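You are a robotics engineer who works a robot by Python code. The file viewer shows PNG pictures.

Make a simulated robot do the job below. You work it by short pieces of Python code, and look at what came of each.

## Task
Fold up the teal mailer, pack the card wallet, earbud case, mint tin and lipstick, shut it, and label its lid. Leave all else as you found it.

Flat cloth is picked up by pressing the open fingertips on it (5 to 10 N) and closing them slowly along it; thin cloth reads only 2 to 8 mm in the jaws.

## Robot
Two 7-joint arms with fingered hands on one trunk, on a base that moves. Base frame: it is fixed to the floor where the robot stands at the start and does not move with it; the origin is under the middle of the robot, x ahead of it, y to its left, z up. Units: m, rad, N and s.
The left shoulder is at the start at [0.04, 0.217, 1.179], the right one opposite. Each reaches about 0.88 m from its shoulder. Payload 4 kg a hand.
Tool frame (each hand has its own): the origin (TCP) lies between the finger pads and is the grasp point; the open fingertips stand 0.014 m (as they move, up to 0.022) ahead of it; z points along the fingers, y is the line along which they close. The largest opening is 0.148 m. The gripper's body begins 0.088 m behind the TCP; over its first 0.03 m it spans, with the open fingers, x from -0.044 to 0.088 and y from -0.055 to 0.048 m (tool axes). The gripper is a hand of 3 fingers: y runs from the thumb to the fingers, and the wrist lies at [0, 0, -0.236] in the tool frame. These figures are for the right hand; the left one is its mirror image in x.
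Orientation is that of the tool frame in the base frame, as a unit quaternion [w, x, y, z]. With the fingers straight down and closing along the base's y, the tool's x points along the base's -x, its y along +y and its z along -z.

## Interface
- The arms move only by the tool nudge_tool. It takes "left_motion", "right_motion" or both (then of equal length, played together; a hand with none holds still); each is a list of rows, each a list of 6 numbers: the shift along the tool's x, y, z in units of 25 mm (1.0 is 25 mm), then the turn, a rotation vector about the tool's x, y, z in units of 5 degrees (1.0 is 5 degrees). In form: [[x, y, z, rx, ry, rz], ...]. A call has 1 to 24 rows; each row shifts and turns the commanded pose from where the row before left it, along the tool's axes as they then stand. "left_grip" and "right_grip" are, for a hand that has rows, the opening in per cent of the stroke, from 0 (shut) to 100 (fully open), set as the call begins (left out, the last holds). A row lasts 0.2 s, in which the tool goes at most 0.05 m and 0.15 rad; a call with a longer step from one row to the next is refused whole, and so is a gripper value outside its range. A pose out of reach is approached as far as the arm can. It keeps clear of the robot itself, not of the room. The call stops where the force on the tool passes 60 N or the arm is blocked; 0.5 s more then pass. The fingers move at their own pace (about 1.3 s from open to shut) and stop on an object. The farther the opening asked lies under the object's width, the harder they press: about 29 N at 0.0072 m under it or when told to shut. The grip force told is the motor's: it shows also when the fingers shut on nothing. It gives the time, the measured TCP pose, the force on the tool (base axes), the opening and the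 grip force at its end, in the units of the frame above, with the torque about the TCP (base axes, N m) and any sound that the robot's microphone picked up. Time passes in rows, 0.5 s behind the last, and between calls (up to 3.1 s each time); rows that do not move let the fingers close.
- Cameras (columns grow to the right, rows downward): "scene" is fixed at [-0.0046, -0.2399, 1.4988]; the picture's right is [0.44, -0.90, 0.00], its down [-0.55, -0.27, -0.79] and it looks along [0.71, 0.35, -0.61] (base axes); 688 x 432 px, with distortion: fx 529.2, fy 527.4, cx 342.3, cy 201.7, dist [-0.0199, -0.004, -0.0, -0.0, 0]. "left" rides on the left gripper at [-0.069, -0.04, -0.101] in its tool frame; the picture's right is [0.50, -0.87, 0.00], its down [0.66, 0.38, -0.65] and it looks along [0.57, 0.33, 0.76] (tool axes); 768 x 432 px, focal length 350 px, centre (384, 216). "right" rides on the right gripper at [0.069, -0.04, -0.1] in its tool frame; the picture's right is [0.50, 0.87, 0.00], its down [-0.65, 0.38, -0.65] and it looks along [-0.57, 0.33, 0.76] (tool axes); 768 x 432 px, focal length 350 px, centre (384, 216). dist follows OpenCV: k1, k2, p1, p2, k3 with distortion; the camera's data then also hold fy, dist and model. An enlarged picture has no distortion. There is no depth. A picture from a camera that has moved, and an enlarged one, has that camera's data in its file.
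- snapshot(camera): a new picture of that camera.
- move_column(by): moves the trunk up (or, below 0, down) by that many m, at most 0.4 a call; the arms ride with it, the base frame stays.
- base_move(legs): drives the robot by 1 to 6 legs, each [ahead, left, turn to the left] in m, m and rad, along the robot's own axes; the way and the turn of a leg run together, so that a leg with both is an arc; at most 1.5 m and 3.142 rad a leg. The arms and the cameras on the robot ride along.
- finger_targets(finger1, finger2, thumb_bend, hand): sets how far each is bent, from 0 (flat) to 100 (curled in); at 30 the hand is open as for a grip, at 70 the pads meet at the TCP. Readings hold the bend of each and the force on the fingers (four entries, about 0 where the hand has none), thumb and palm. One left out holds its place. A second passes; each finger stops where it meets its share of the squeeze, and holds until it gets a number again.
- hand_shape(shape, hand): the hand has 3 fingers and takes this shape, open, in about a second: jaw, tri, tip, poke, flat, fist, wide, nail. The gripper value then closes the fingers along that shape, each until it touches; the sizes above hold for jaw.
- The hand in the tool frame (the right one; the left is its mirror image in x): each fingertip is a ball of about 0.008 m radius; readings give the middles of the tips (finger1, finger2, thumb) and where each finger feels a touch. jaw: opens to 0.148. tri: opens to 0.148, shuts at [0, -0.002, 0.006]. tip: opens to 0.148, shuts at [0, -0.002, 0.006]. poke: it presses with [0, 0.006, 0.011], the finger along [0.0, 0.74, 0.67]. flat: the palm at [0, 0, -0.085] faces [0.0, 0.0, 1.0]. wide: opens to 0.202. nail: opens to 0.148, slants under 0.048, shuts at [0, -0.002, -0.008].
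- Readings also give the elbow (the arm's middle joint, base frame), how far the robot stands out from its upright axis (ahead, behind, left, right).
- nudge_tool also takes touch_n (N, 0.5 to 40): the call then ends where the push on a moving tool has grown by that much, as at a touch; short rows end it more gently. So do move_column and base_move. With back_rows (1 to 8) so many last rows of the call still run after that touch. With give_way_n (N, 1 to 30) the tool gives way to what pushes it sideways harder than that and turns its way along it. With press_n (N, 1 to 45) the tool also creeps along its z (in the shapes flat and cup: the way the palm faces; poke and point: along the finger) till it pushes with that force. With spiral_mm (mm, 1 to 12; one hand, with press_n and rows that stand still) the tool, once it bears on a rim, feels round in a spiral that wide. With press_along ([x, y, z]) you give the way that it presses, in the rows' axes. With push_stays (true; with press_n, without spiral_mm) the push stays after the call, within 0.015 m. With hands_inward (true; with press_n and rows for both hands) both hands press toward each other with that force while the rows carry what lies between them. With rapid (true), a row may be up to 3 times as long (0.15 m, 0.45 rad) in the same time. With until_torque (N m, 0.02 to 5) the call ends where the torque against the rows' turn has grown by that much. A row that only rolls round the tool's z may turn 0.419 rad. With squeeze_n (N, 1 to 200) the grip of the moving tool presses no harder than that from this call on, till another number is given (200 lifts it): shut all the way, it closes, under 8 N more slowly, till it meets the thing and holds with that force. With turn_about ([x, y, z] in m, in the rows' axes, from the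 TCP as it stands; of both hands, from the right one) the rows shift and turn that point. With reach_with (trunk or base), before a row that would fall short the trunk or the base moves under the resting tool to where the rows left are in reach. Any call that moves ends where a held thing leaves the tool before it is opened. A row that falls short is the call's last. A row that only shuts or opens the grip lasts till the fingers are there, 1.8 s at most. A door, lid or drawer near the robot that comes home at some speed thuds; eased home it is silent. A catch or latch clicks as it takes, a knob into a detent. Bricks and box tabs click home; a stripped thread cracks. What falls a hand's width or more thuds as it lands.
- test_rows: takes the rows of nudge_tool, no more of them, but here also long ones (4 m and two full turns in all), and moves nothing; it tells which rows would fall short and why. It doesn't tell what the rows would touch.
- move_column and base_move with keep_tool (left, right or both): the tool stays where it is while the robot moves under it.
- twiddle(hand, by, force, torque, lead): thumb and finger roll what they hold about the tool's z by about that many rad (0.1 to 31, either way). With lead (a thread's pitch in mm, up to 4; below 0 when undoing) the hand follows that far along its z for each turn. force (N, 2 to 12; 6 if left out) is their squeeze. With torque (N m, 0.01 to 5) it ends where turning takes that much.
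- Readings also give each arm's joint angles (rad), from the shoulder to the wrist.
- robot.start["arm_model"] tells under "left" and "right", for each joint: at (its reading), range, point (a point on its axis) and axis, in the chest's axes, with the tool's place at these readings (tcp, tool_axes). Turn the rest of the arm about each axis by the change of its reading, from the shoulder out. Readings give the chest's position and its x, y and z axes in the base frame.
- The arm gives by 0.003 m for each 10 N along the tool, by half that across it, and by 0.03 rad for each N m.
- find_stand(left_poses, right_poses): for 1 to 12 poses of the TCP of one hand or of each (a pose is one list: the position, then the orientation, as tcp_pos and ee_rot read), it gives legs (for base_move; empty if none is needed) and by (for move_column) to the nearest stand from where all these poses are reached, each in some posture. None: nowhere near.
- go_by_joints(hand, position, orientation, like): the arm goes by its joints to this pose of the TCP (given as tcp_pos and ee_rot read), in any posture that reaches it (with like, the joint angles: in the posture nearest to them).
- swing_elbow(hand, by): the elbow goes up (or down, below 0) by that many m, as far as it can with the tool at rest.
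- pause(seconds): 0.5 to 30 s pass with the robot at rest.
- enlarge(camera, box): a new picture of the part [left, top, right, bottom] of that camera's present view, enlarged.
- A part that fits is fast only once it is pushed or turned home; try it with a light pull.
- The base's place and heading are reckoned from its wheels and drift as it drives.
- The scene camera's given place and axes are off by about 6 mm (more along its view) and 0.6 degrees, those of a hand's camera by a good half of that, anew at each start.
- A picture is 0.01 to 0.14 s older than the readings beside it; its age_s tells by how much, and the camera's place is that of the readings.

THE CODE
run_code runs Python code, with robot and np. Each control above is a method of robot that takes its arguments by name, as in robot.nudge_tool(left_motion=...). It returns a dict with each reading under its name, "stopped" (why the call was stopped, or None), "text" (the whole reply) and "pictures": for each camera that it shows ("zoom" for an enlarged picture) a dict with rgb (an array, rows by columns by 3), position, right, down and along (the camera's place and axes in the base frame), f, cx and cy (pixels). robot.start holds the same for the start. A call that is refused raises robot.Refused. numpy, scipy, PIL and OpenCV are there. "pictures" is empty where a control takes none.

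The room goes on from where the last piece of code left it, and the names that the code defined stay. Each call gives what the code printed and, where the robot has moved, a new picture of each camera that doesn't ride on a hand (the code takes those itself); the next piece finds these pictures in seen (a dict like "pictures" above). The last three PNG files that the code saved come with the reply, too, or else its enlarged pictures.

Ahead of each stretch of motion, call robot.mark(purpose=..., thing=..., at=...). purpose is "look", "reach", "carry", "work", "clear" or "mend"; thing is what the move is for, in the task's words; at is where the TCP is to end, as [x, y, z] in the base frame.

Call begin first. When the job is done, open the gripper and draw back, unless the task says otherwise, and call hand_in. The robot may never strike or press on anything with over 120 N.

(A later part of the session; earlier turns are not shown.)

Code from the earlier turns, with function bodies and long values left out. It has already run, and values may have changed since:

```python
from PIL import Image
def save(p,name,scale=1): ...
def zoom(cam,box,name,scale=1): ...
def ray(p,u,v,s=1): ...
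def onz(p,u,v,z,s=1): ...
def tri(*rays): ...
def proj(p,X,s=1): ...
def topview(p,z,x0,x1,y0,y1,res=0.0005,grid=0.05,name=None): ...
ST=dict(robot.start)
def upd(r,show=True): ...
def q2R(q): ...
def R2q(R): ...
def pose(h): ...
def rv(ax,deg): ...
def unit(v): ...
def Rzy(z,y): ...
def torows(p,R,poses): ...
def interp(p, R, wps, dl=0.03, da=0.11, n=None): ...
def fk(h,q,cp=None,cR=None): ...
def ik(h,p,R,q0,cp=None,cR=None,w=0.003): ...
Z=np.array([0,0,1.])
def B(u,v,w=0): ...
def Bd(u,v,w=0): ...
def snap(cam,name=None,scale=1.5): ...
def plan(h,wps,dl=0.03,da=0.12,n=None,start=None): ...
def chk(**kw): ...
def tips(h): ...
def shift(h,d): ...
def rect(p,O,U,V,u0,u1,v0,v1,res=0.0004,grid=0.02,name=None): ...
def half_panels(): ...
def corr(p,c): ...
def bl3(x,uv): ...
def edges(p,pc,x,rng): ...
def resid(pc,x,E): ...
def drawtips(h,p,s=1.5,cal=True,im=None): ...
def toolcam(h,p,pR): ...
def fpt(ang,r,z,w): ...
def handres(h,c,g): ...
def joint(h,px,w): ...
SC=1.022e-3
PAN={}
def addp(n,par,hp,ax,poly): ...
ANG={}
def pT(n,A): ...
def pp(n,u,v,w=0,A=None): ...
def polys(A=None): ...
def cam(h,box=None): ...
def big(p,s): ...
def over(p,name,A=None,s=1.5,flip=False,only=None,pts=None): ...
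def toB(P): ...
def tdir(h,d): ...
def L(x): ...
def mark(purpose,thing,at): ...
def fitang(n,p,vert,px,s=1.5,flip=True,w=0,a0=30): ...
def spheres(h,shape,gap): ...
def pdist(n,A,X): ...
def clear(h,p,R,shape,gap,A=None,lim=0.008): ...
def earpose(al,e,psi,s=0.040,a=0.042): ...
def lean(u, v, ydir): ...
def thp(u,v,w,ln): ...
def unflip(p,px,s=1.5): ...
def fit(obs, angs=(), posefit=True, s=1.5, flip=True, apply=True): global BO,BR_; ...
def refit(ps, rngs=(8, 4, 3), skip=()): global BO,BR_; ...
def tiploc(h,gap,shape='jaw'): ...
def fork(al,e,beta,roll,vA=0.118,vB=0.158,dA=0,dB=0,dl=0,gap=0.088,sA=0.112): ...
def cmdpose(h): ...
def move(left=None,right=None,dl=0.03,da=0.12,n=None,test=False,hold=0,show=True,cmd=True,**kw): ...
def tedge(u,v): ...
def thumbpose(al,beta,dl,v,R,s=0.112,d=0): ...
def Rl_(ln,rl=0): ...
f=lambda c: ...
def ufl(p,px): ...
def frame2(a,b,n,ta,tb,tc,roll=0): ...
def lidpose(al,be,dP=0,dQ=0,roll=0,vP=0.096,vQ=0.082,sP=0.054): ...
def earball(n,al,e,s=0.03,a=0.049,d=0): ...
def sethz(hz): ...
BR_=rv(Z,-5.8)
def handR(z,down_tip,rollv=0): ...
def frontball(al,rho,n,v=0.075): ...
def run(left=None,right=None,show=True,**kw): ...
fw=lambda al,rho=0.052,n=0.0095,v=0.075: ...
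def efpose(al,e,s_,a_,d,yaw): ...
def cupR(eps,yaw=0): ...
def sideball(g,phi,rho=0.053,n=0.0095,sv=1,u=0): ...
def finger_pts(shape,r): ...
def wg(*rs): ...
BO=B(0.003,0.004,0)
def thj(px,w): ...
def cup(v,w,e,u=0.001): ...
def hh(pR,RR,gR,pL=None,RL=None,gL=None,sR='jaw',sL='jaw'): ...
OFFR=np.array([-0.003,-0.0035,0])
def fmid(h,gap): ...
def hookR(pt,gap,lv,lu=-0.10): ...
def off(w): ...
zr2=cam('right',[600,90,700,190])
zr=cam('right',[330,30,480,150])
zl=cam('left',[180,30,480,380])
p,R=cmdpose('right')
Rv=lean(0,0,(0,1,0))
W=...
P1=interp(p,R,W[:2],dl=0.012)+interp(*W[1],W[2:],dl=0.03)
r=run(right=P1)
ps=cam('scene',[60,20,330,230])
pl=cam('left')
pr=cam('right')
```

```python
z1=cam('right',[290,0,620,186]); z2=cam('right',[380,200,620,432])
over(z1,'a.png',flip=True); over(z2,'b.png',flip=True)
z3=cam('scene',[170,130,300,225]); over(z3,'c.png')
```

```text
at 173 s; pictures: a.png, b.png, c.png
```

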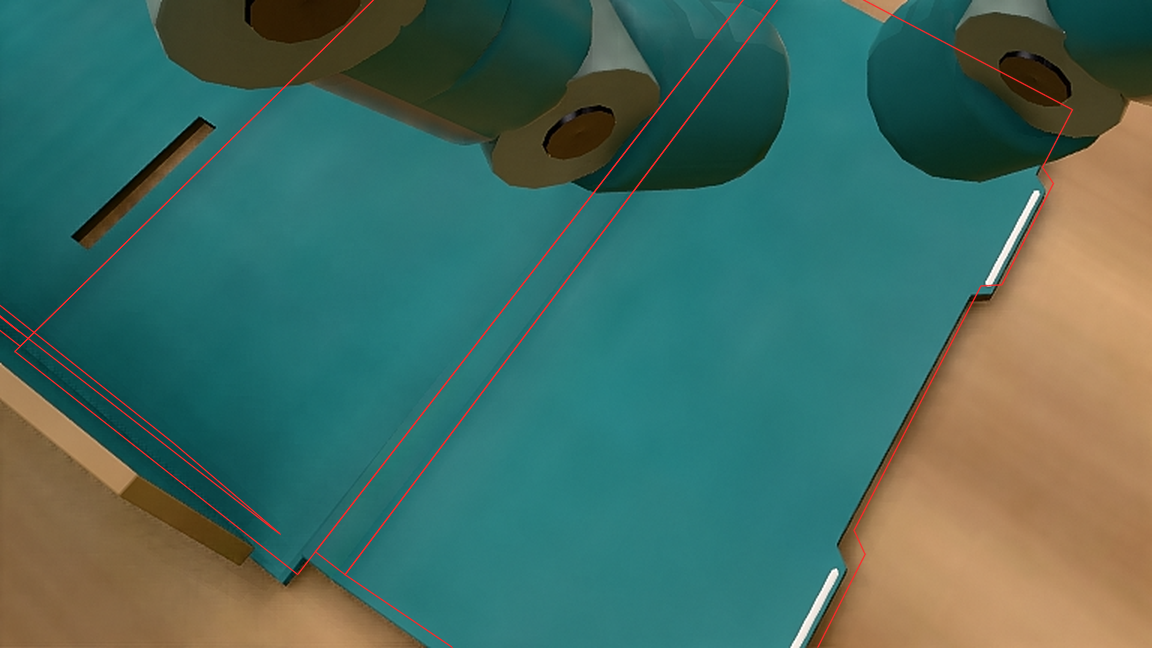

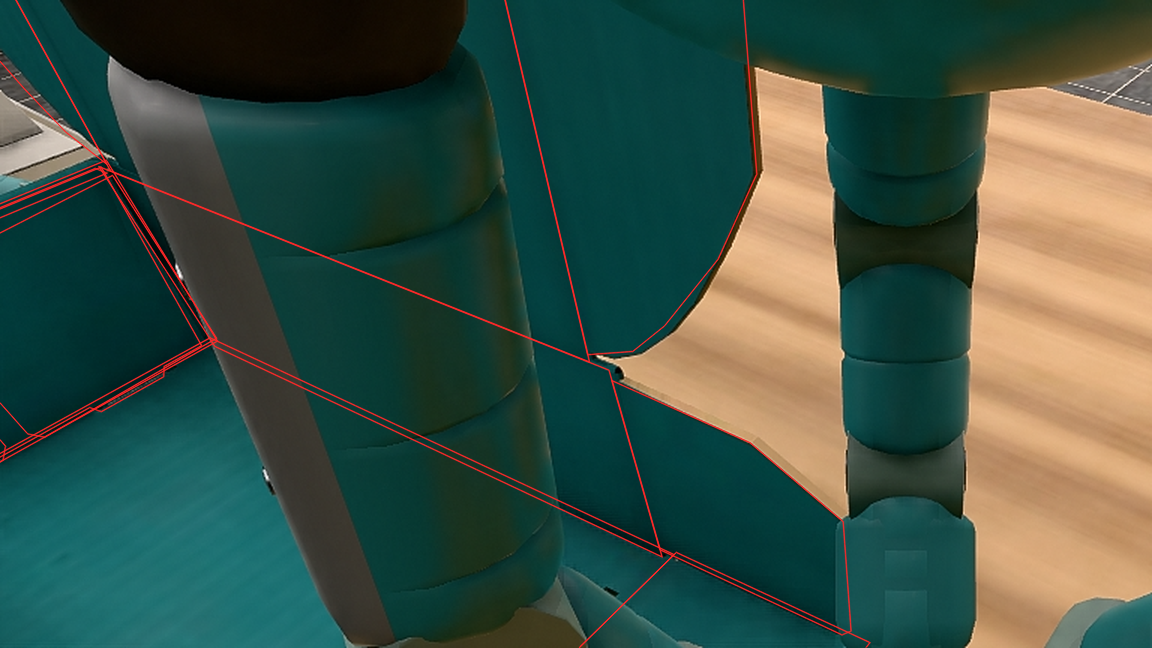

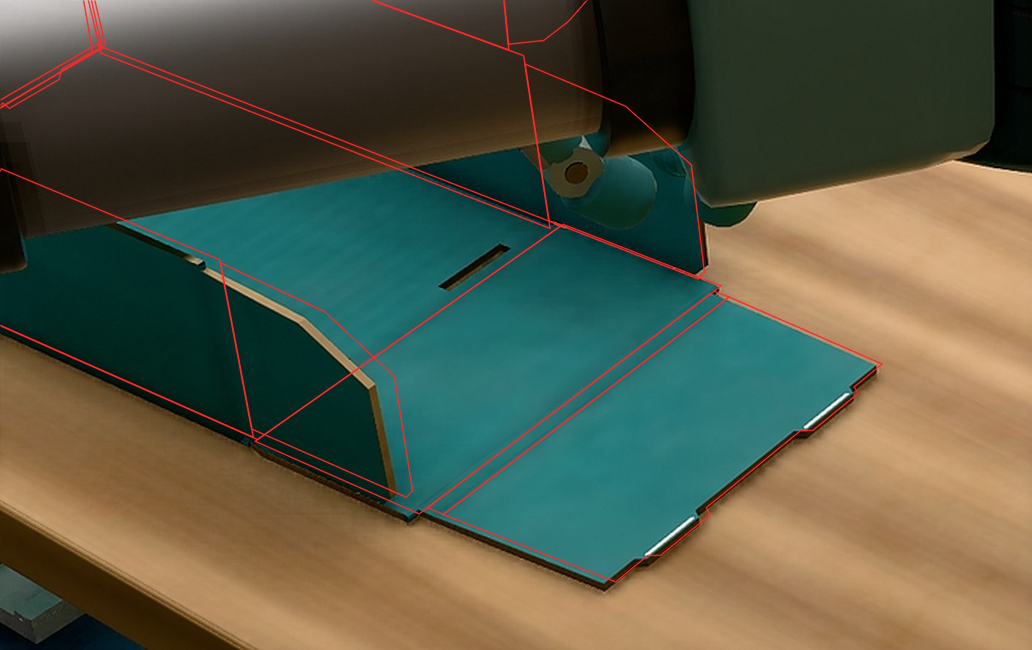

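```python
BO_left=BO.copy(); BR_left=BR_.copy()
obs=[(z1,'oR',(-68.5,-169,0),(285,579)),(z1,'iR',(-22,-236.5,0),(837,546)),(z1,'iR',(-24,-239.5,0),(846,568)),(z1,'iR',(24,-239.5,0),(989,294)),(z1,'iR',(22,-236.5,0),(971,295)),(z1,'iR',(46,-239.5,0),(1046,191)),
(z1,'efR',(-127,-141,0),(137,475)),(z1,'efR',(-114,-165,0),(254,548)),(z2,'ebR',(127,-141,0),(751,442)),(z2,'ebR',(129,-101,0),(613,381)),(z2,'dR',(189,-149,0),(755,171)),(z2,'lid',(132,-95,0),(590,357))]
ANG.update({'efR':0,'ebR':0,'dR':0})
fit(obs,('front','back','lid'))
print(toB(BO_left))
OFFR=np.zeros(3)
print([toB(t).round(4) for t in tips('left')])
def ftipR(pt,r,z,R): return (pt-R@np.array([0,r/2,z]),R)
Rv=lean(0,0,(0,1,0))
s0=ftipR(B(0,-0.137,0.05),0.109,-0.012,Rv)
for q in interp(*pose('right'),[s0],dl=0.015): print(toB(q[0]).round(3),clear('right',q[0],q[1],'wide',wg(0.109,0.109,0.109),None,0.012))
```

```text
shift [-28.1  -2.2] yaw 6.56 {'front': np.float64(97.7), 'back': np.float64(72.9), 'lid': np.float64(17.8)} res [-36. -94. -54.  -7. -59.  -8. -19.   7. -16.   5.   0.  12. 107.  98.  30.  34.  -0.  17.   6.   6.   2.   2.   4.  -2.] BO [0.6898 0.5127 0.8545] hd -0.26
[0.0281 0.0023 0.    ]
[array([0.1173, 0.0879, 0.0292]), array([-0.0385,  0.1058,  0.0285]), array([0.0396, 0.0907, 0.1506])]
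[ 0.001 -0.215  0.089] []
[ 0.001 -0.209  0.076] ['dR/f2.mid 11']
[ 0.001 -0.203  0.063] ['dR/f2.mid 11']
[ 0.    -0.197  0.051] ['ebR/f2.tip0 1']
[-0.    -0.191  0.038] ['efR/f1.mid0 11', 'ebR/f2.tip -6']
at 173 s; pictures: none, as the robot has not moved
```

```python
BO=BO_left.copy(); BR_=BR_left.copy(); ANG.update({'front':91,'back':91,'lid':-4})
for o in obs: print(o[1],o[2],o[3],unflip(o[0],proj(o[0],pp(o[1],o[2][0]*SC,o[2][1]*SC,0),1.5)[0]).round(0))
fit([o for o in obs if o[1]!='efR'],('back','lid'))
for o in obs[6:8]: print(o[1],o[2],o[3],unflip(o[0],proj(o[0],pp(o[1],o[2][0]*SC,o[2][1]*SC,0),1.5)[0]).round(0))
print(toB(z1['position']))
```

```text
oR (-68.5, -169, 0) (285, 579) [297. 574.]
iR (-22, -236.5, 0) (837, 546) [854. 530.]
iR (-24, -239.5, 0) (846, 568) [865. 554.]
iR (24, -239.5, 0) (989, 294) [1001.  284.]
iR (22, -236.5, 0) (971, 295) [980. 285.]
iR (46, -239.5, 0) (1046, 191) [1053.  183.]
efR (-127, -141, 0) (137, 475) [ -6. 301.]
efR (-114, -165, 0) (254, 548) [174. 443.]
ebR (127, -141, 0) (751, 442) [750. 442.]
ebR (129, -101, 0) (613, 381) [611. 380.]
dR (189, -149, 0) (755, 171) [756. 174.]
lid (132, -95, 0) (590, 357) [589. 362.]
shift [0.1 0.9] yaw -0.63 {'back': np.float64(89.3), 'lid': np.float64(-2.3)} res [ 5. -1. -1.  4. -3.  2. -2. -1.  1. -1.  1. -2.  2.  1.  0.  3. -1. -2. -1. -3.] BO [0.718  0.5158 0.8545] hd -7.44
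efR (-127, -141, 0) (137, 475) [-26. 305.]
efR (-114, -165, 0) (254, 548) [153. 449.]
[-0.0641 -0.2634  0.205 ]
at 173 s; pictures: none, as the robot has not moved
```

```python
ANG.update({'front':88.5,'back':89.3,'lid':-2.3,'efR':-2})
OFFL=np.array([0.003,0.0035,0])   # left-hand frame minus right-hand frame
def tipR(pt,tl,R): return (pt-R@tl,R)
thR=np.array([0,-0.014,0.006])
Rp=lean(-0.03,-0.45,(0,1,0))
pressR=tipR(B(0,-0.228,0.008),thR,Rp)
print('R press',clear('right',*pressR,'jaw',0.012,None,0.012))
# left path
pL,RL=cmdpose('left')
def Lrot(e,roll,lu=0): return rv(Bd(0,1,0),lu)@cupR(e)@rv(Z,roll)
Rl=lean(0,0.09,(0,-1,0))
print(np.round(Rl.T@Lrot(85,-180),2))
def fL(pt,r,z,R): return (pt+OFFL-R@np.array([0,r/2,z]),R)
WL=[(B(0,0.16,0.078),Lrot(3,0)),(B(-0.035,0.18,0.15),Lrot(35,-25)),(B(-0.075,0.10,0.175),Lrot(68,-85)),(B(-0.07,-0.02,0.15),Lrot(82,-150)),(B(-0.045,-0.12,0.115),Lrot(85,-180)),fL(B(-0.005,-0.187,0.095),0.109,-0.012,Rl),fL(B(0,-0.183,0.056),0.109,-0.012,Rl),fL(B(0,-0.160,0.052),0.109,-0.012,Rl)]
PLs=interp(pL,RL,WL,dl=0.035,da=0.14); print(len(PLs))
gw=wg(0.109,0.109,0.109)
for q in PLs: print(toB(q[0]).round(3),clear('left',q[0]-OFFL,q[1],'wide',gw,None,0.015),hh(*pressR,0.012,q[0]-OFFL,q[1],gw,sL='wide'))
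```

```text
R press ['iR/th.tip0 -0', 'table/th.tip0 3']
[[ 1. -0. -0.]
 [ 0.  1. -0.]
 [ 0.  0.  1.]]
31
[0.    0.133 0.075] [] L.f2.tip0/R.f1.mid 343
[-0.001  0.161  0.081] [] L.th.tip0/R.body 372
[-0.008  0.165  0.095] [] L.th.tip0/R.body 367
[-0.015  0.169  0.109] [] L.th.tip0/R.body 363
[-0.022  0.173  0.123] [] L.th.tip0/R.body 359
[-0.029  0.177  0.138] [] L.th.tip0/R.body 355
[-0.036  0.179  0.15 ] [] L.th.tip0/R.body 352
[-0.04   0.169  0.153] [] L.th.tip0/R.body 342
[-0.045  0.16   0.156] [] L.th.tip0/R.body 333
[-0.05   0.151  0.159] [] L.th.tip0/R.body 326
[-0.054  0.141  0.162] [] L.th.tip0/R.body 320
[-0.059  0.132  0.165] [] L.th.tip0/R.body 315
[-0.064  0.123  0.168] [] L.f2.tip0/R.f1.prox0 311
[-0.068  0.113  0.171] [] L.f2.tip0/R.f1.prox0 296
[-0.073  0.104  0.174] [] L.f2.tip0/R.body 279
[-0.075  0.091  0.173] [] L.f2.tip0/R.body 256
[-0.074  0.077  0.17 ] [] L.f2.tip0/R.body 231
[-0.073  0.063  0.167] [] L.f2.tip0/R.body 207
[-0.073  0.048  0.164] [] L.f2.tip0/R.body 184
[-0.072  0.034  0.161] [] L.f2.tip0/R.body 163
[-0.072  0.019  0.158] [] L.f2.tip0/R.body 144
[-0.071  0.005  0.155] [] L.f2.tip0/R.body 127
[-0.07  -0.009  0.152] [] L.f2.tip0/R.body 112
[-0.068 -0.027  0.148] [] L.f2.tip0/R.body 96
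[-0.062 -0.053  0.138] [] L.f2.tip0/R.body 75
[-0.055 -0.079  0.129] [] L.f2.tip0/R.body 60
[-0.049 -0.106  0.12 ] [] L.f2.tip0/R.body 48
[-0.033 -0.123  0.105] [] L.f2.tip0/R.f2.prox 42
[-0.007 -0.129  0.082] ['dR/f2.mid 10'] L.f2.tip0/R.f2.prox0 42
[ 0.001 -0.127  0.05 ] ['dR/f2.prox 7'] L.f2.mid0/R.f2.prox0 39
[ 0.003 -0.103  0.035] ['efR/f1.mid0 5', 'ebR/f2.mid0 6', 'dR/f2.prox0 -2'] L.f1.mid0/R.f1.prox0 55
at 173 s; pictures: scene
```

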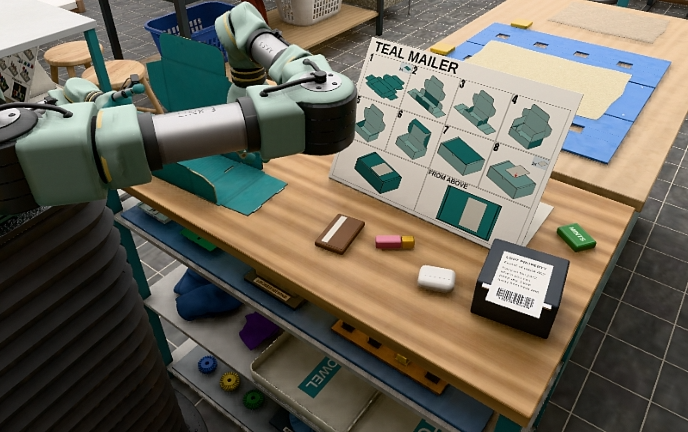

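```python
mark('reach','teal mailer',pressR[0])
pre=(pressR[0]+[0,0,0.012],Rp)
r=move(right=[pre],dl=0.03)
r=move(right=[(pressR[0]-[0,0,0.008],Rp)],dl=0.005,touch_n=12)
print([toB(t).round(4) for t in tips('right')])
WL[-1]=fL(B(0,-0.169,0.046),0.109,-0.012,Rl); WL[-2]=fL(B(0,-0.185,0.058),0.109,-0.012,Rl)
pL,RL=cmdpose('left'); PLs=interp(pL,RL,WL,dl=0.04,da=0.145); print(len(PLs))
for q in PLs[-4:]: print(toB(q[0]).round(3),clear('left',q[0]-OFFL,q[1],'wide',gw,None,0.015))
rows=torows(pL,RL,PLs)
print(robot.test_rows(left_motion=rows[:24])['text'])
PLc=interp(pL,RL,WL,n=22)
print(robot.test_rows(left_motion=torows(pL,RL,PLc))['text'])
```

```text
t 174.1 stopped: None
  left [0.7304 0.6112 0.9243] F [-0.2, -0.2, 0.4] T [-0.01, 0.04, -0.06] gap 0.13 gf 13.6 ff [12.8, 12.9, 0.0, 0.1, 0.1, 0.0]
  right [0.6898 0.2991 0.8848] F [-0.8, -0.2, -0.6] T [0.0, -0.01, -0.01] gap 0.0116 gf 0.1 ff [0.1, 0.0, 0.0, 0.0, 0.0, 0.1]
  | right joints allow a turn about the tool's z of: [1.571, -5.061]
t 175.6 stopped: None
  left [0.7302 0.6114 0.9243] F [-1.1, 0.2, 0.0] T [0.06, 0.01, 0.0] gap 0.13 gf 13.0 ff [12.8, 13.0, 0.1, 0.1, 0.0, 0.0]
  right [0.6906 0.2971 0.8683] F [-0.3, -2.7, 7.5] T [-0.1, 0.04, 0.0] gap 0.0116 gf 0.1 ff [0.0, 0.1, 0.0, 0.0, 8.1, 0.0]
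  | right joints allow a turn about the tool's z of: [1.571, -5.061]
[array([-0.01  , -0.2113,  0.0103]), array([ 0.0137, -0.2119,  0.0113]), array([ 0.0013, -0.2282,  0.0059])]
30
[-0.045 -0.119  0.115] []
[-0.017 -0.126  0.091] ['dR/f2.mid 15']
[ 0.    -0.129  0.06 ] ['dR/f2.prox0 6']
[ 0.003 -0.112  0.029] ['efR/f1.mid0 4', 'ebR/f2.mid0 5', 'dR/f2.prox 4']
every row is in reach
left fingertips at the last pose, as now bent (base frame): [[0.56, 0.493, 0.995], [0.693, 0.409, 1.006], [0.691, 0.554, 0.98]]
every row is in reach
left fingertips at the last pose, as now bent (base frame): [[0.623, 0.375, 0.885], [0.778, 0.352, 0.886], [0.716, 0.485, 0.869]]
at 176 s; pictures: scene
```

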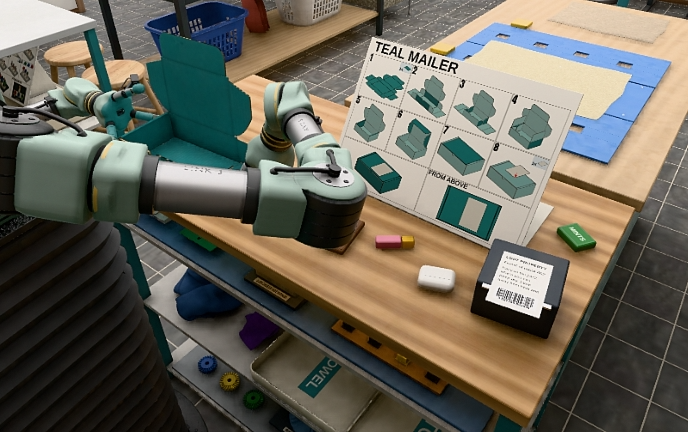

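```python
mark('clear','teal mailer',WL[0][0])
r=upd(robot.hand_shape(shape='wide',hand='left'))
print(ST['left_fingertips'])
pL,RL=cmdpose('left')
PLs=interp(pL,RL,WL[:5],dl=0.04,da=0.148); print(len(PLs))
pR,RR=cmdpose('right')
mark('reach','teal mailer',WL[-1][0])
n1=min(24,len(PLs))
PR=[(pR-np.array([0,0,0.004])*min(1,(i+1)/2),RR) for i in range(n1)]
r=run(left=PLs[:n1],right=PR)
if len(PLs)>n1: r=run(left=PLs[n1:])
print([toB(t-OFFL).round(4) for t in tips('left')],ST['left_fingertips'])
ps=cam('scene',[60,20,330,230]); pl=cam('left'); pr=cam('right')
over(ps,'a.png'); over(pl,'b.png',flip=True); over(pr,'c.png',flip=True)
```

```text
t 176.5 stopped: None
  left [0.7294 0.6115 0.9258] F [-0.4, 0.1, -0.3] T [-0.04, 0.04, -0.01] gap 0.1648 gf 0.1 ff [0.1, 0.0, 0.0, 0.0, 0.1, 0.0]
  right [0.6902 0.2988 0.8706] F [-0.3, -1.2, 10.1] T [-0.09, 0.05, 0.0] gap 0.0114 gf 0.1 ff [0.1, 0.1, 0.1, 0.1, 10.4, 0.0]
[[-0.0851, 0.0454, -0.0028], [0.0862, 0.0478, -0.0039], [0.0004, -0.0925, 0.0009]]
26
t 177.3 stopped: stopped in row 1 (left hand): the held thing left the tool; the commanded pose is now the measured one
  left [0.7307 0.6135 0.9261] F [0.1, -0.5, 0.4] T [0.02, 0.02, -0.02] gap 0.2011 gf 0.1 ff [0.0, 0.1, 0.1, 0.0, 0.1, 0.0]
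  right [0.6914 0.2992 0.8725] F [-0.1, 3.1, 5.1] T [0.0, 0.05, -0.01] gap 0.0104 gf 0.1 ff [0.0, 0.0, 0.1, 0.1, 6.1, 0.0]
  | left joints allow a turn about the tool's z of: [1.047, -5.934]
  | right joints allow a turn about the tool's z of: [1.571, -5.061]
  | stopped in row 1 (left hand): the held thing left the tool; the commanded pose is now the measured one
Traceback (most recent call last):
  File "code103", line 11, in <module>
    if len(PLs)>n1: r=run(left=PLs[n1:])
                      ~~~^^^^^^^^^^^^^^^
  File "code61", line 6, in run
    return upd(robot.nudge_tool(**a,**kw),show)
               ~~~~~~~~~~~~~~~~^^^^^^^^^^
Refused: row 1 steps farther than a row can; nothing moved
at 177 s; pictures: scene
```

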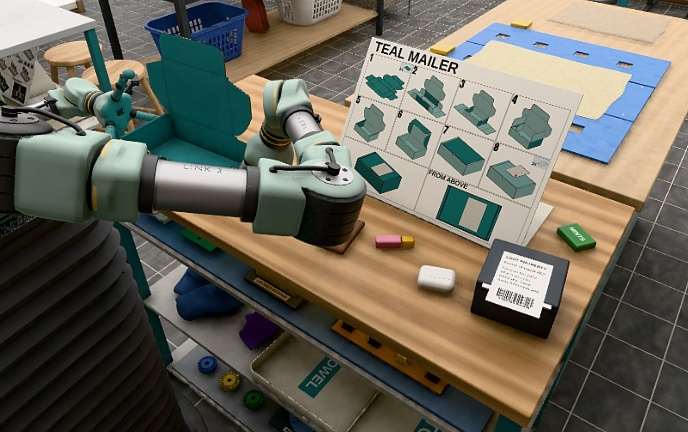

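```python
print(ST['left_fingertips'],[toB(t).round(4) for t in tips('right')],ST['chest position'])
pL,RL=cmdpose('left')
PLs=interp(pL,RL,WL[:5],dl=0.04,da=0.148); print(len(PLs))
pR,RR=cmdpose('right'); print(toB(pR),toB(pose('right')[0]))
n1=14
PR=[(pR-np.array([0,0,0.005])*min(1,(i+1)/2),RR) for i in range(n1)]
r=run(left=PLs[:n1],right=PR)
assert not r['stopped']
r=run(left=PLs[n1:])
print([toB(t-OFFL).round(4) for t in tips('left')],ST['left_fingertips'])
ps=cam('scene',[60,20,330,230]); pl=cam('left'); pr=cam('right')
over(ps,'a.png'); over(pl,'b.png',flip=True); over(pr,'c.png',flip=True)
```

```text
[[-0.0952, 0.0538, -0.0114], [0.0959, 0.0546, -0.0115], [-0.0006, -0.1094, -0.0141]] [array([-0.0095, -0.2092,  0.0146]), array([ 0.0142, -0.2097,  0.0155]), array([ 0.0016, -0.229 ,  0.008 ])] [0.2496, 0.5452, 1.1787]
26
[ 0.0009 -0.2177  0.0165] [ 0.0017 -0.2182  0.018 ]
t 181.5 stopped: None
  left [0.6592 0.6301 1.0288] F [1.1, 0.6, -0.2] T [-0.02, -0.02, 0.02] gap 0.2011 gf 0.1 ff [0.0, 0.1, 0.1, 0.1, 0.1, 0.0]
  right [0.691  0.2987 0.8723] F [-2.1, -0.8, 12.4] T [-0.08, 0.05, -0.01] gap 0.0119 gf 0.0 ff [0.0, 0.0, 0.0, 0.0, 12.6, 0.0]
  | left joints allow a turn about the tool's z of: [3.665, -2.967]
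  | right joints allow a turn about the tool's z of: [1.571, -5.061]
t 184.6 stopped: None
  left [0.6581 0.4025 0.9682] F [-0.1, 0.6, 0.1] T [0.0, -0.01, -0.02] gap 0.2011 gf 0.0 ff [0.0, 0.0, 0.0, 0.1, 0.1, 0.1]
  right [0.691  0.2986 0.8722] F [-1.2, 0.9, 12.3] T [-0.07, 0.1, -0.06] gap 0.0118 gf 0.1 ff [0.0, 0.0, 0.0, 0.0, 12.7, 0.1]
  | left joints allow a turn about the tool's z of: [5.585, -0.873]
[array([-0.1419, -0.1774,  0.1291]), array([ 0.0488, -0.1773,  0.1293]), array([-0.048 , -0.0138,  0.119 ])] [[-0.0948, 0.0543, -0.0108], [0.0959, 0.0546, -0.0115], [-0.0006, -0.1094, -0.0141]]
at 185 s; pictures: scene, a.png, b.png, c.png
```

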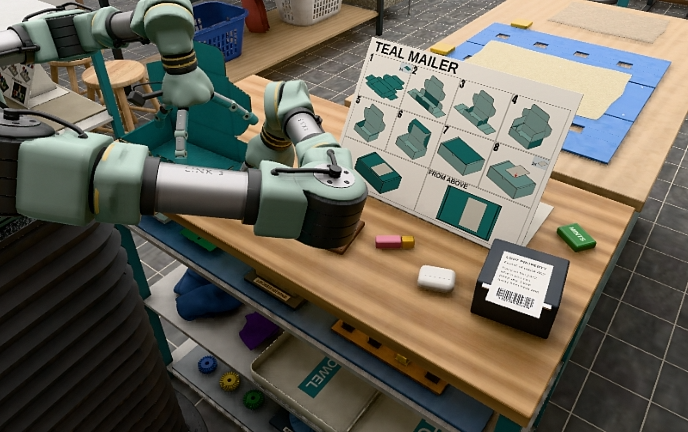

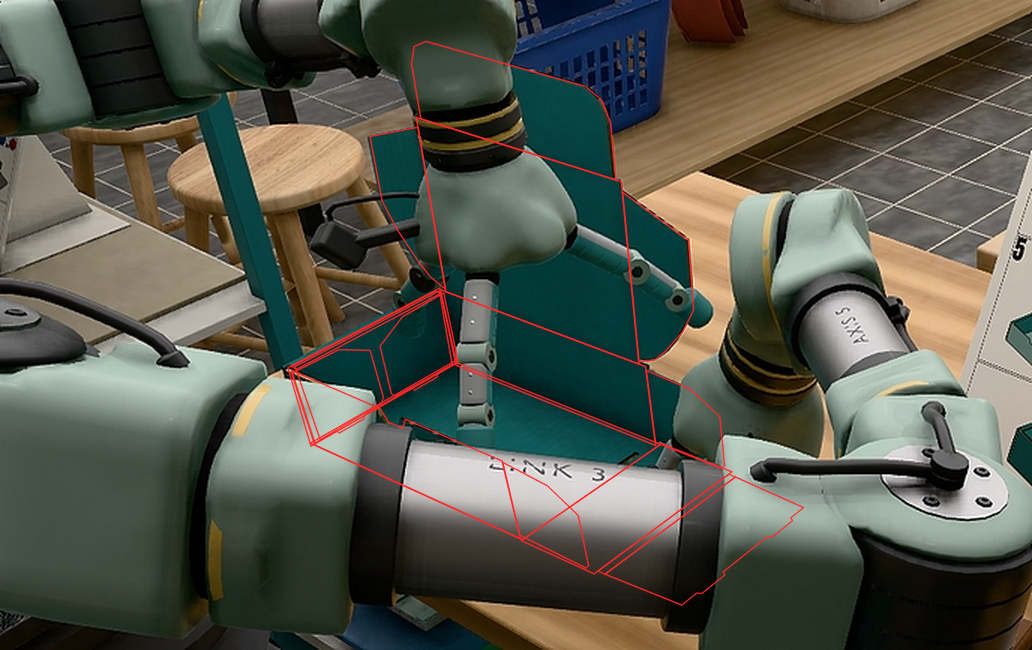

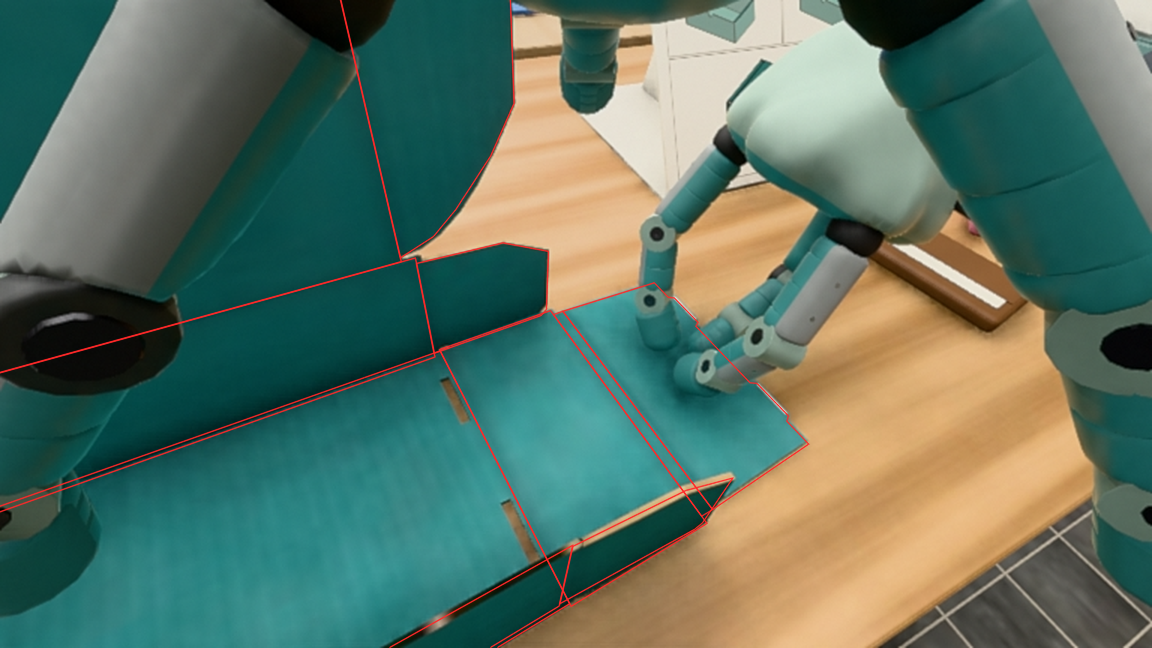

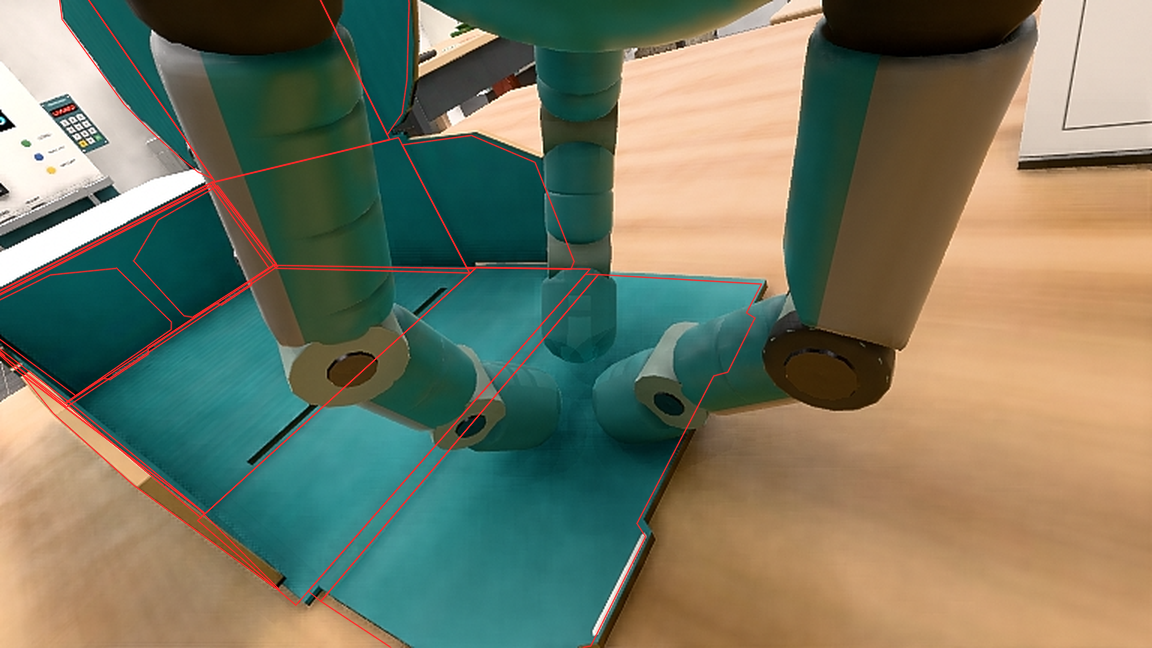

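```python
OFFL=np.zeros(3)
W=[fL(B(-0.012,-0.188,0.095),0.109,-0.012,Rl),fL(B(0,-0.186,0.060),0.109,-0.012,Rl),fL(B(0,-0.169,0.046),0.109,-0.012,Rl)]
mark('reach','teal mailer',W[-1][0])
r=move(left=W,dl=0.018)
assert not r['stopped']
print([toB(t).round(4) for t in tips('left')],r.get('left_touch'))
pl=cam('left'); over(pl,'b.png',flip=True)
if max(r['left_finger forces'])<1.0:
    p,R=cmdpose('left')
    mark('work','teal mailer',p+Bd(0,0.004,0.006))
    r=move(left=[(p+Bd(0,0.004,0.006),R)],n=6,left_grip=31,squeeze_n=30)
    print([toB(t).round(4) for t in tips('left')],ST['left_fingertips'],r.get('left_touch'))
    pl=cam('left'); over(pl,'c.png',{'efR':65,'ebR':65},flip=True)
```

```text
t 187.2 stopped: None
  left [0.7023 0.4026 0.8836] F [0.5, -0.2, 0.1] T [0.02, -0.03, 0.02] gap 0.2011 gf 0.0 ff [0.0, 0.0, 0.0, 0.1, 0.1, 0.0]
  right [0.6911 0.2986 0.8722] F [-1.6, 0.6, 12.6] T [-0.07, 0.14, -0.02] gap 0.0119 gf 0.1 ff [0.0, 0.0, 0.0, 0.0, 12.7, 0.1]
  | left joints allow a turn about the tool's z of: [5.585, -0.873]
[array([-0.0957, -0.1673,  0.0447]), array([ 0.095 , -0.1676,  0.0458]), array([-0.0015, -0.004 ,  0.0331])] None
t 189.0 stopped: None
  left [0.7034 0.4053 0.8898] F [-0.6, 0.0, -0.3] T [0.04, -0.04, -0.04] gap 0.1665 gf 10.8 ff [0.0, 0.7, 0.1, 0.0, 0.0, 0.0]
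  right [0.6911 0.2985 0.8722] F [-1.1, 0.9, 12.8] T [-0.05, 0.11, -0.01] gap 0.0118 gf 0.1 ff [0.1, 0.0, 0.1, 0.0, 12.6, 0.0]
  | left joints allow a turn about the tool's z of: [5.585, -0.873]
[array([-0.0829, -0.1579,  0.041 ]), array([ 0.081 , -0.1585,  0.0413]), array([-0.0005, -0.0369,  0.0226])] [[-0.0827, 0.0468, -0.0016], [0.0812, 0.0474, -0.0015], [-0.0004, -0.0754, 0.0058]] [None, [0.0708, 0.0327, -0.0581], None]
at 189 s; pictures: scene, b.png, c.png
```

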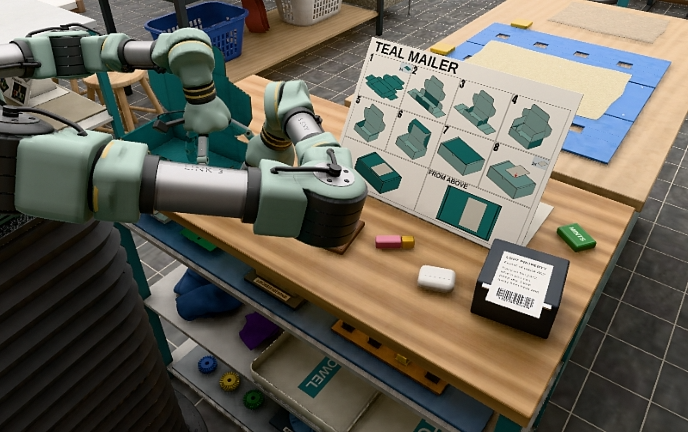

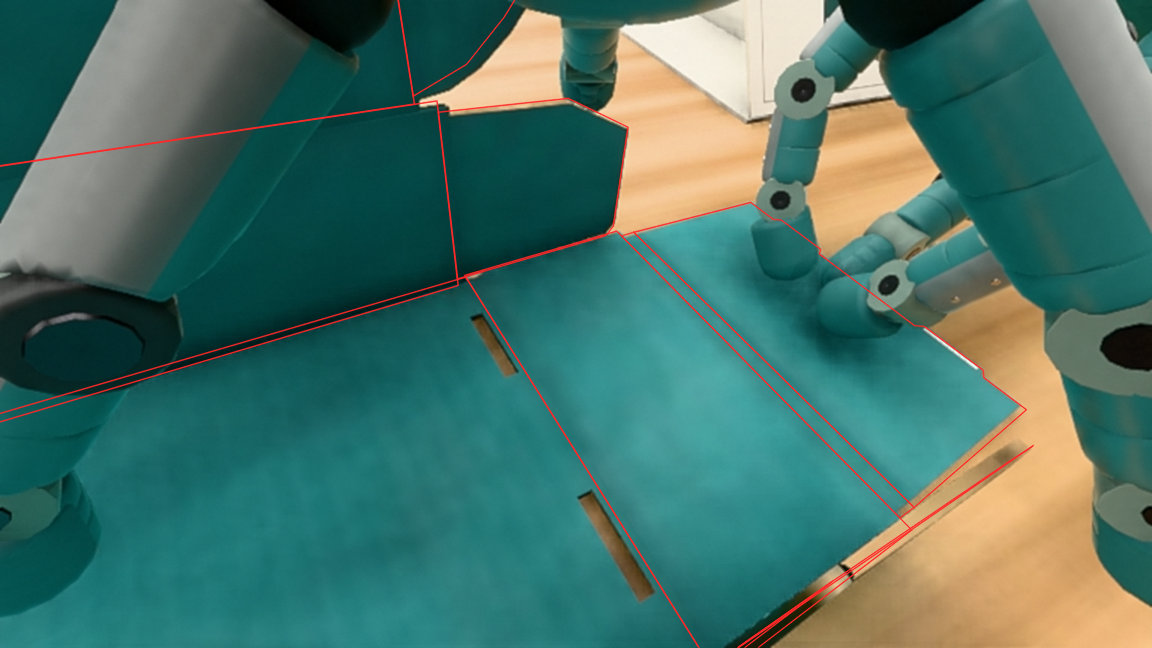

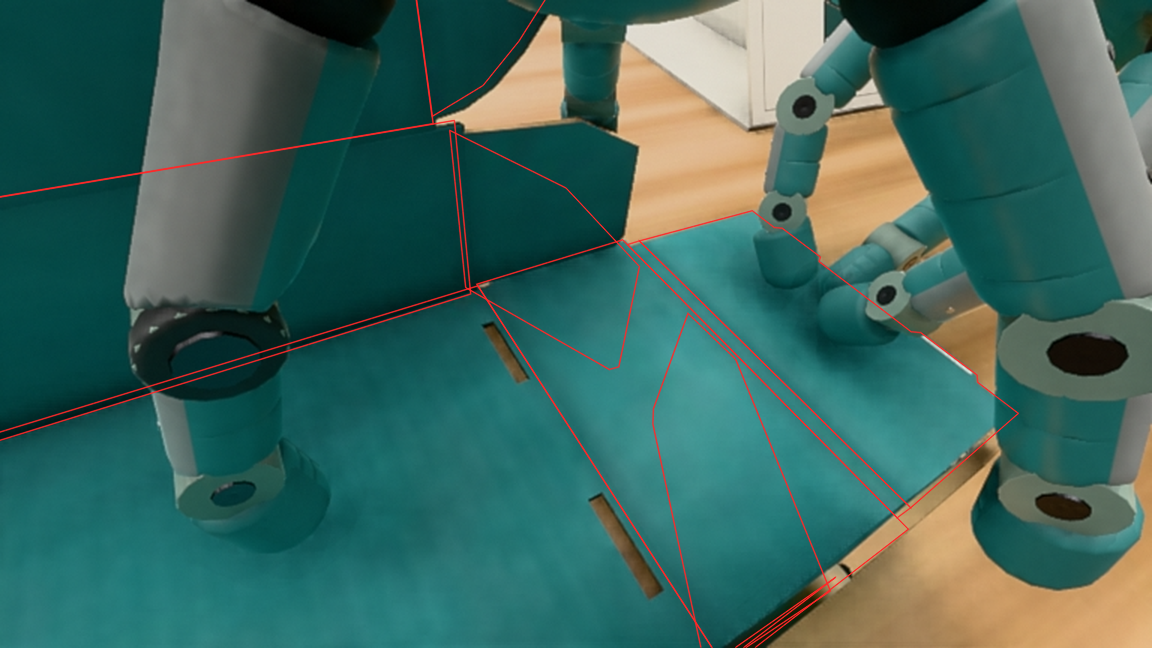

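```python
p,R=cmdpose('left')
tg=p+Bd(0,-0.005,-0.004)
mark('work','teal mailer',tg)
r=move(left=[(tg,R)],n=2,hold=3,left_grip=31)
print([toB(t).round(4) for t in tips('left')],ST['left_fingertips'],r.get('left_touch'),ST['left_bend'])
pl=cam('left'); over(pl,'c.png',{'efR':65,'ebR':65},flip=True)
pr=cam('right'); over(pr,'b.png',{'efR':65,'ebR':65},flip=True)
```

```text
t 192.3 stopped: None
  left [0.7026 0.4004 0.8864] F [0.0, -1.2, 1.1] T [-0.05, 0.02, -0.02] gap 0.0629 gf 0.1 ff [0.4, 0.3, 0.0, 0.0, 0.1, 0.0]
  right [0.6912 0.2985 0.8722] F [-1.1, 0.8, 12.2] T [-0.05, 0.1, -0.01] gap 0.0118 gf 0.0 ff [0.0, 0.1, 0.1, 0.0, 12.5, 0.1]
  | left joints allow a turn about the tool's z of: [5.585, -0.873]
[array([-0.0348, -0.1367,  0.0283]), array([ 0.0336, -0.1372,  0.0274]), array([-0.0003, -0.0775,  0.0222])] [[-0.0345, 0.0199, 0.0054], [0.0339, 0.0203, 0.0065], [0.0, -0.0396, 0.0061]] None [53.0, 53.0, 53.0]
at 192 s; pictures: scene, c.png, b.png
```

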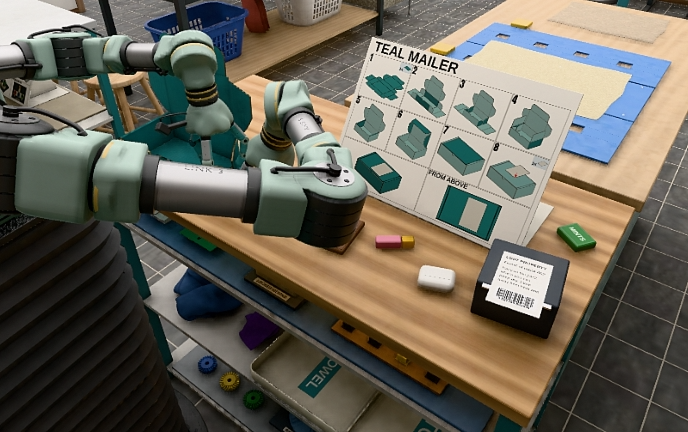

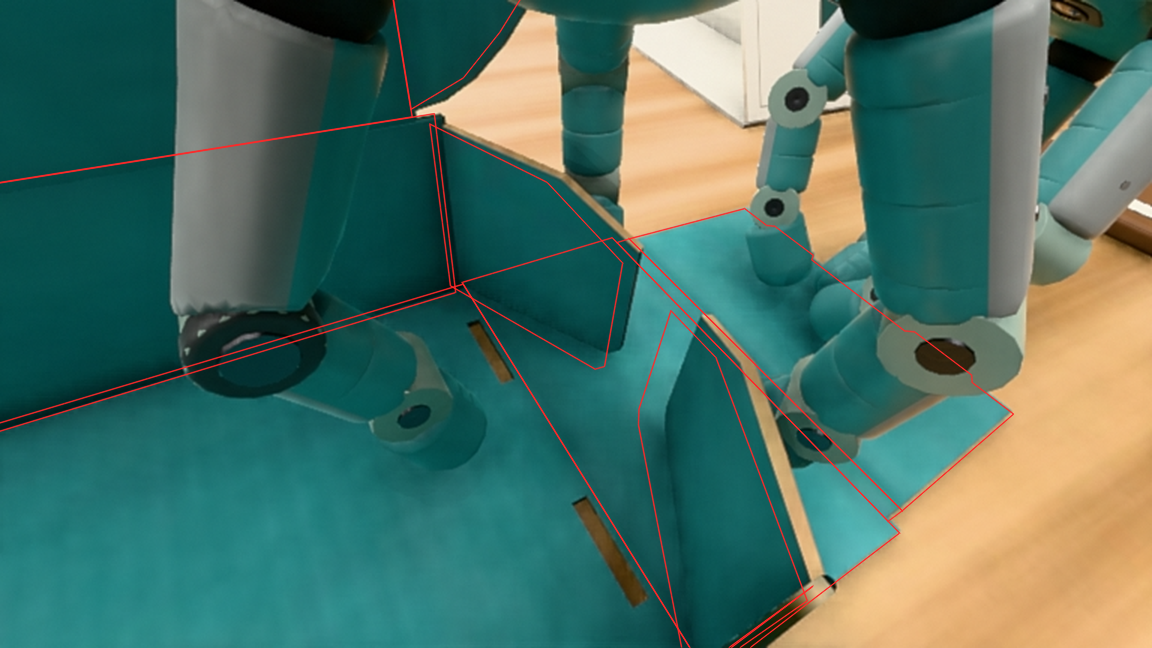

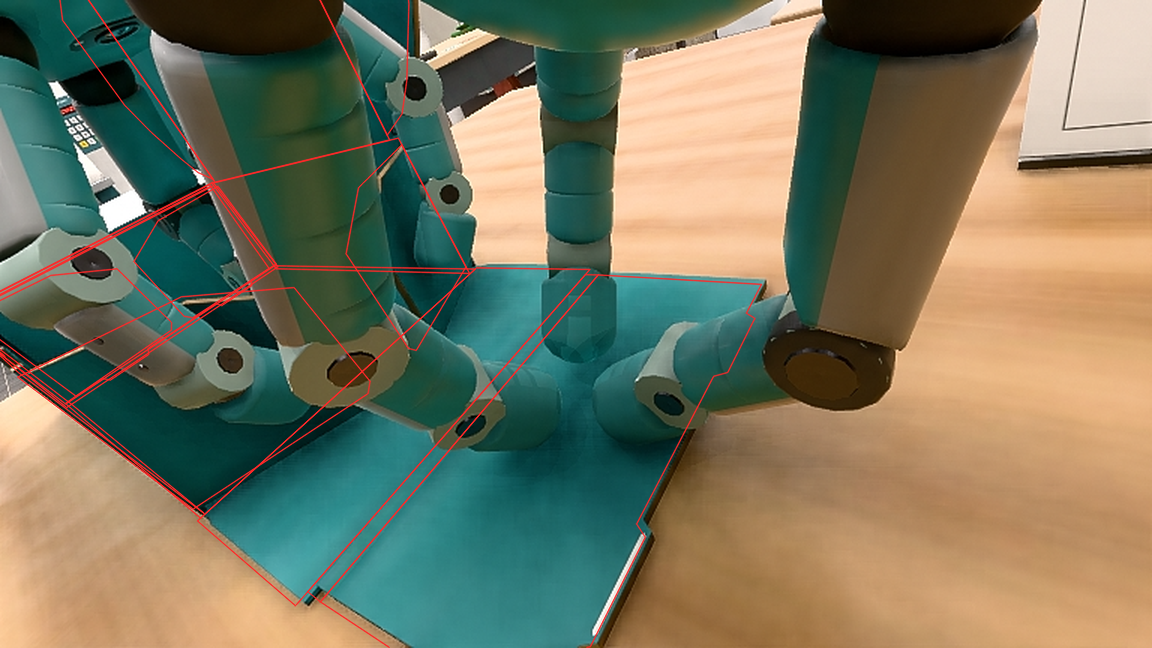

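```python
gE=0.063
Rl2=lean(-0.02,0.30,(0,-1,0))
thL=np.array([0,-0.0396,0.0061])
hold=tipR(B(0,-0.038,0.008),thL,Rl2)
print([toB(hold[0]+Rl2@t).round(4) for t in np.array(ST['left_fingertips'])])
for e in (100,110,120,130,140): print(e,clear('left',*hold,'jaw',gE,{'efR':e,'ebR':e,'oR':85,'sR':17,'iR':17},0.012))
print(PAN['oR'][2],PAN['iR'][2],PAN['efR'][2],toB(pp('iR',0,-0.2417,0,{'oR':85,'sR':17,'iR':17})))
# right thumb rolling contact
def edgeball(g,phi,th,L=0.0628,rb=0.0078):
    t=np.radians(th); t0=np.radians(39); t1=t0+0.003/rb; t2=t1+np.pi/2
    if t<t0: a,b=L+rb*np.cos(t0-t),-0.0015-rb*np.sin(t0-t)
    elif t<t1: a,b=L+rb,-0.0015+rb*(t-t0)
    elif t<t2: a,b=L+rb*np.cos(t-t1),0.0015+rb*np.sin(t-t1)
    else: a,b=L-rb*(t-t2),0.0015+rb
    return sideball(g,phi,a,b,-1,0)
for g,phi,ln in [(0,0,40),(1,20,42),(4,38,46),(15,45,50),(30,45,52),(50,42,52),(70,40,50),(85,38,48)]:
    R=lean(0,-np.tan(np.radians(ln)),(0,1,0)); pt=edgeball(g,phi,g+phi+ln-40); q=tipR(pt,thR,R)
    print(g,phi,toB(pt).round(4),clear('right',*q,'jaw',0.012,{'oR':g,'sR':phi/2,'iR':phi/2,'efR':120,'ebR':120},0.008),hh(*q,0.012,*hold,gE))
```

```text
[array([-0.0348, -0.0948,  0.0251]), array([ 0.0336, -0.0955,  0.0255]), array([-0.   , -0.038,  0.008])]
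100 ['floor/th.tip0 -0', 'front/f1.mid 10', 'back/f2.mid 12', 'lid/f2.prox0 7', 'efR/f1.tip0 -7', 'ebR/f2.tip0 -8', 'dR/f2.prox0 9', 'oR/f1.tip0 4', 'sR/f2.mid 10', 'iR/body -8', 'table/th.tip0 3']
110 ['floor/th.tip0 -0', 'front/f1.mid 10', 'back/f2.mid 12', 'lid/f2.prox0 7', 'efR/f1.mid0 -9', 'ebR/f2.mid0 -9', 'dR/f2.prox0 9', 'oR/f1.tip0 4', 'sR/f2.mid 10', 'iR/body -8', 'table/th.tip0 3']
120 ['floor/th.tip0 -0', 'front/f1.mid 10', 'back/f2.mid 12', 'lid/f2.prox0 7', 'efR/f1.mid -9', 'ebR/f2.mid -8', 'dR/f2.prox0 9', 'oR/f1.tip0 4', 'sR/f2.mid 10', 'iR/body -8', 'table/th.tip0 3']
130 ['floor/th.tip0 -0', 'front/f1.mid 10', 'back/f2.mid 12', 'lid/f2.prox0 7', 'efR/f1.mid -6', 'ebR/f2.mid -4', 'dR/f2.prox0 9', 'oR/f1.tip0 4', 'sR/f2.mid 10', 'iR/body -8', 'table/th.tip0 3']
140 ['floor/th.tip0 -0', 'front/f1.mid 10', 'back/f2.mid 12', 'lid/f2.prox0 7', 'efR/f1.mid -1', 'ebR/f2.mid 0', 'dR/f2.prox0 9', 'oR/f1.tip0 4', 'sR/f2.mid 10', 'iR/body -8', 'table/th.tip0 3']
[-1.  0.  0.] [-1.  0.  0.] [-1.  0.  0.] [ 0.     -0.0795  0.1244]
0 0 [ 0.     -0.2478  0.0049] ['iR/th.tip0 -0', 'table/th.tip0 -0'] L.f2.tip0/R.f2.tip0 122
1 20 [-0.     -0.2431  0.0294] ['iR/th.tip0 -0'] L.f2.tip0/R.f2.tip0 119
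4 38 [-0.     -0.2305  0.053 ] ['iR/th.tip0 -0'] L.f2.mid/R.f2.tip0 112
15 45 [-0.    -0.213  0.079] ['iR/th.tip0 -0'] L.f2.prox0/R.f2.tip0 98
30 45 [ 0.     -0.1904  0.1025] ['iR/th.tip0 -0'] L.body/R.f1.tip0 79
50 42 [-0.     -0.1556  0.1235] ['iR/th.tip0 -0'] L.body/R.f1.tip0 45
70 40 [-0.     -0.1142  0.1322] ['iR/th.tip0 -0'] L.body/R.f1.tip0 9
85 38 [-0.     -0.0828  0.1299] ['iR/th.tip0 -0'] L.body/R.f2.tip0 -18
at 192 s; pictures: none, as the robot has not moved
```

```python
Rl2=lean(-0.02,0.44,(0,-1,0))
hold=tipR(B(0,-0.047,0.008),thL,Rl2)
print([toB(hold[0]+Rl2@t).round(4) for t in np.array(ST['left_fingertips'])])
for e in (120,130,140): print(e,clear('left',*hold,'jaw',gE,{'efR':e,'ebR':e,'oR':75,'sR':19,'iR':19},0.008))
mid=tipR(B(0,-0.060,0.020),thL,lean(-0.01,0.2,(0,-1,0)))
pre=(hold[0]+[0,0,0.005],Rl2)
mark('work','teal mailer',hold[0])
r=move(left=[mid,pre],dl=0.008,da=0.06)
assert not r['stopped']
r=move(left=[(hold[0]-[0,0,0.010],Rl2)],dl=0.005,touch_n=16)
print([toB(t).round(4) for t in tips('left')],r.get('left_touch'))
A={'efR':125,'ebR':125}
pl=cam('left'); over(pl,'c.png',A,flip=True)
pr=cam('right'); over(pr,'b.png',A,flip=True)
```

```text
[array([-0.035 , -0.1012,  0.0319]), array([ 0.0334, -0.102 ,  0.0324]), array([-0.   , -0.047,  0.008])]
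120 ['floor/th.tip0 -0', 'lid/f2.prox0 7', 'efR/f1.mid -6', 'ebR/f2.mid -4', 'oR/f1.tip0 4', 'table/th.tip0 3']
130 ['floor/th.tip0 -0', 'lid/f2.prox0 7', 'efR/f1.mid -1', 'ebR/f2.mid 0', 'oR/f1.tip0 4', 'table/th.tip0 3']
140 ['floor/th.tip0 -0', 'lid/f2.prox0 7', 'efR/f1.mid 2', 'ebR/f2.mid 4', 'oR/f1.tip0 4', 'table/th.tip0 3']
t 194.1 stopped: None
  left [0.7063 0.4353 0.8878] F [-1.7, -4.2, 0.1] T [0.1, 0.02, 0.04] gap 0.0628 gf 0.1 ff [2.1, 1.6, 0.1, 0.0, 0.1, 0.1]
  right [0.6912 0.2987 0.872 ] F [-0.8, 0.4, 11.3] T [-0.06, 0.11, -0.01] gap 0.0122 gf 0.0 ff [0.0, 0.0, 0.0, 0.0, 11.7, 0.1]
  | left joints allow a turn about the tool's z of: [5.585, -1.047]
t 195.5 stopped: None
  left [0.7076 0.4379 0.8812] F [-2.8, 1.2, 14.0] T [0.54, 0.06, 0.14] gap 0.0616 gf 0.1 ff [1.8, 1.7, 0.1, 0.1, 11.6, 0.0]
  right [0.6911 0.2988 0.8728] F [0.3, 0.5, 12.7] T [-0.03, 0.08, 0.02] gap 0.0109 gf 0.1 ff [0.0, 0.0, 0.0, 0.0, 12.7, 0.0]
  | left joints allow a turn about the tool's z of: [5.585, -1.047]
[array([-0.0338, -0.0985,  0.0284]), array([ 0.0331, -0.0989,  0.029 ]), array([ 0.0005, -0.0482,  0.0075])] [[-0.0545, 0.023, -0.026], [0.0538, 0.0217, -0.0241], [-0.0041, -0.0388, 0.0122]]
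at 195 s; pictures: scene, c.png, b.png
```

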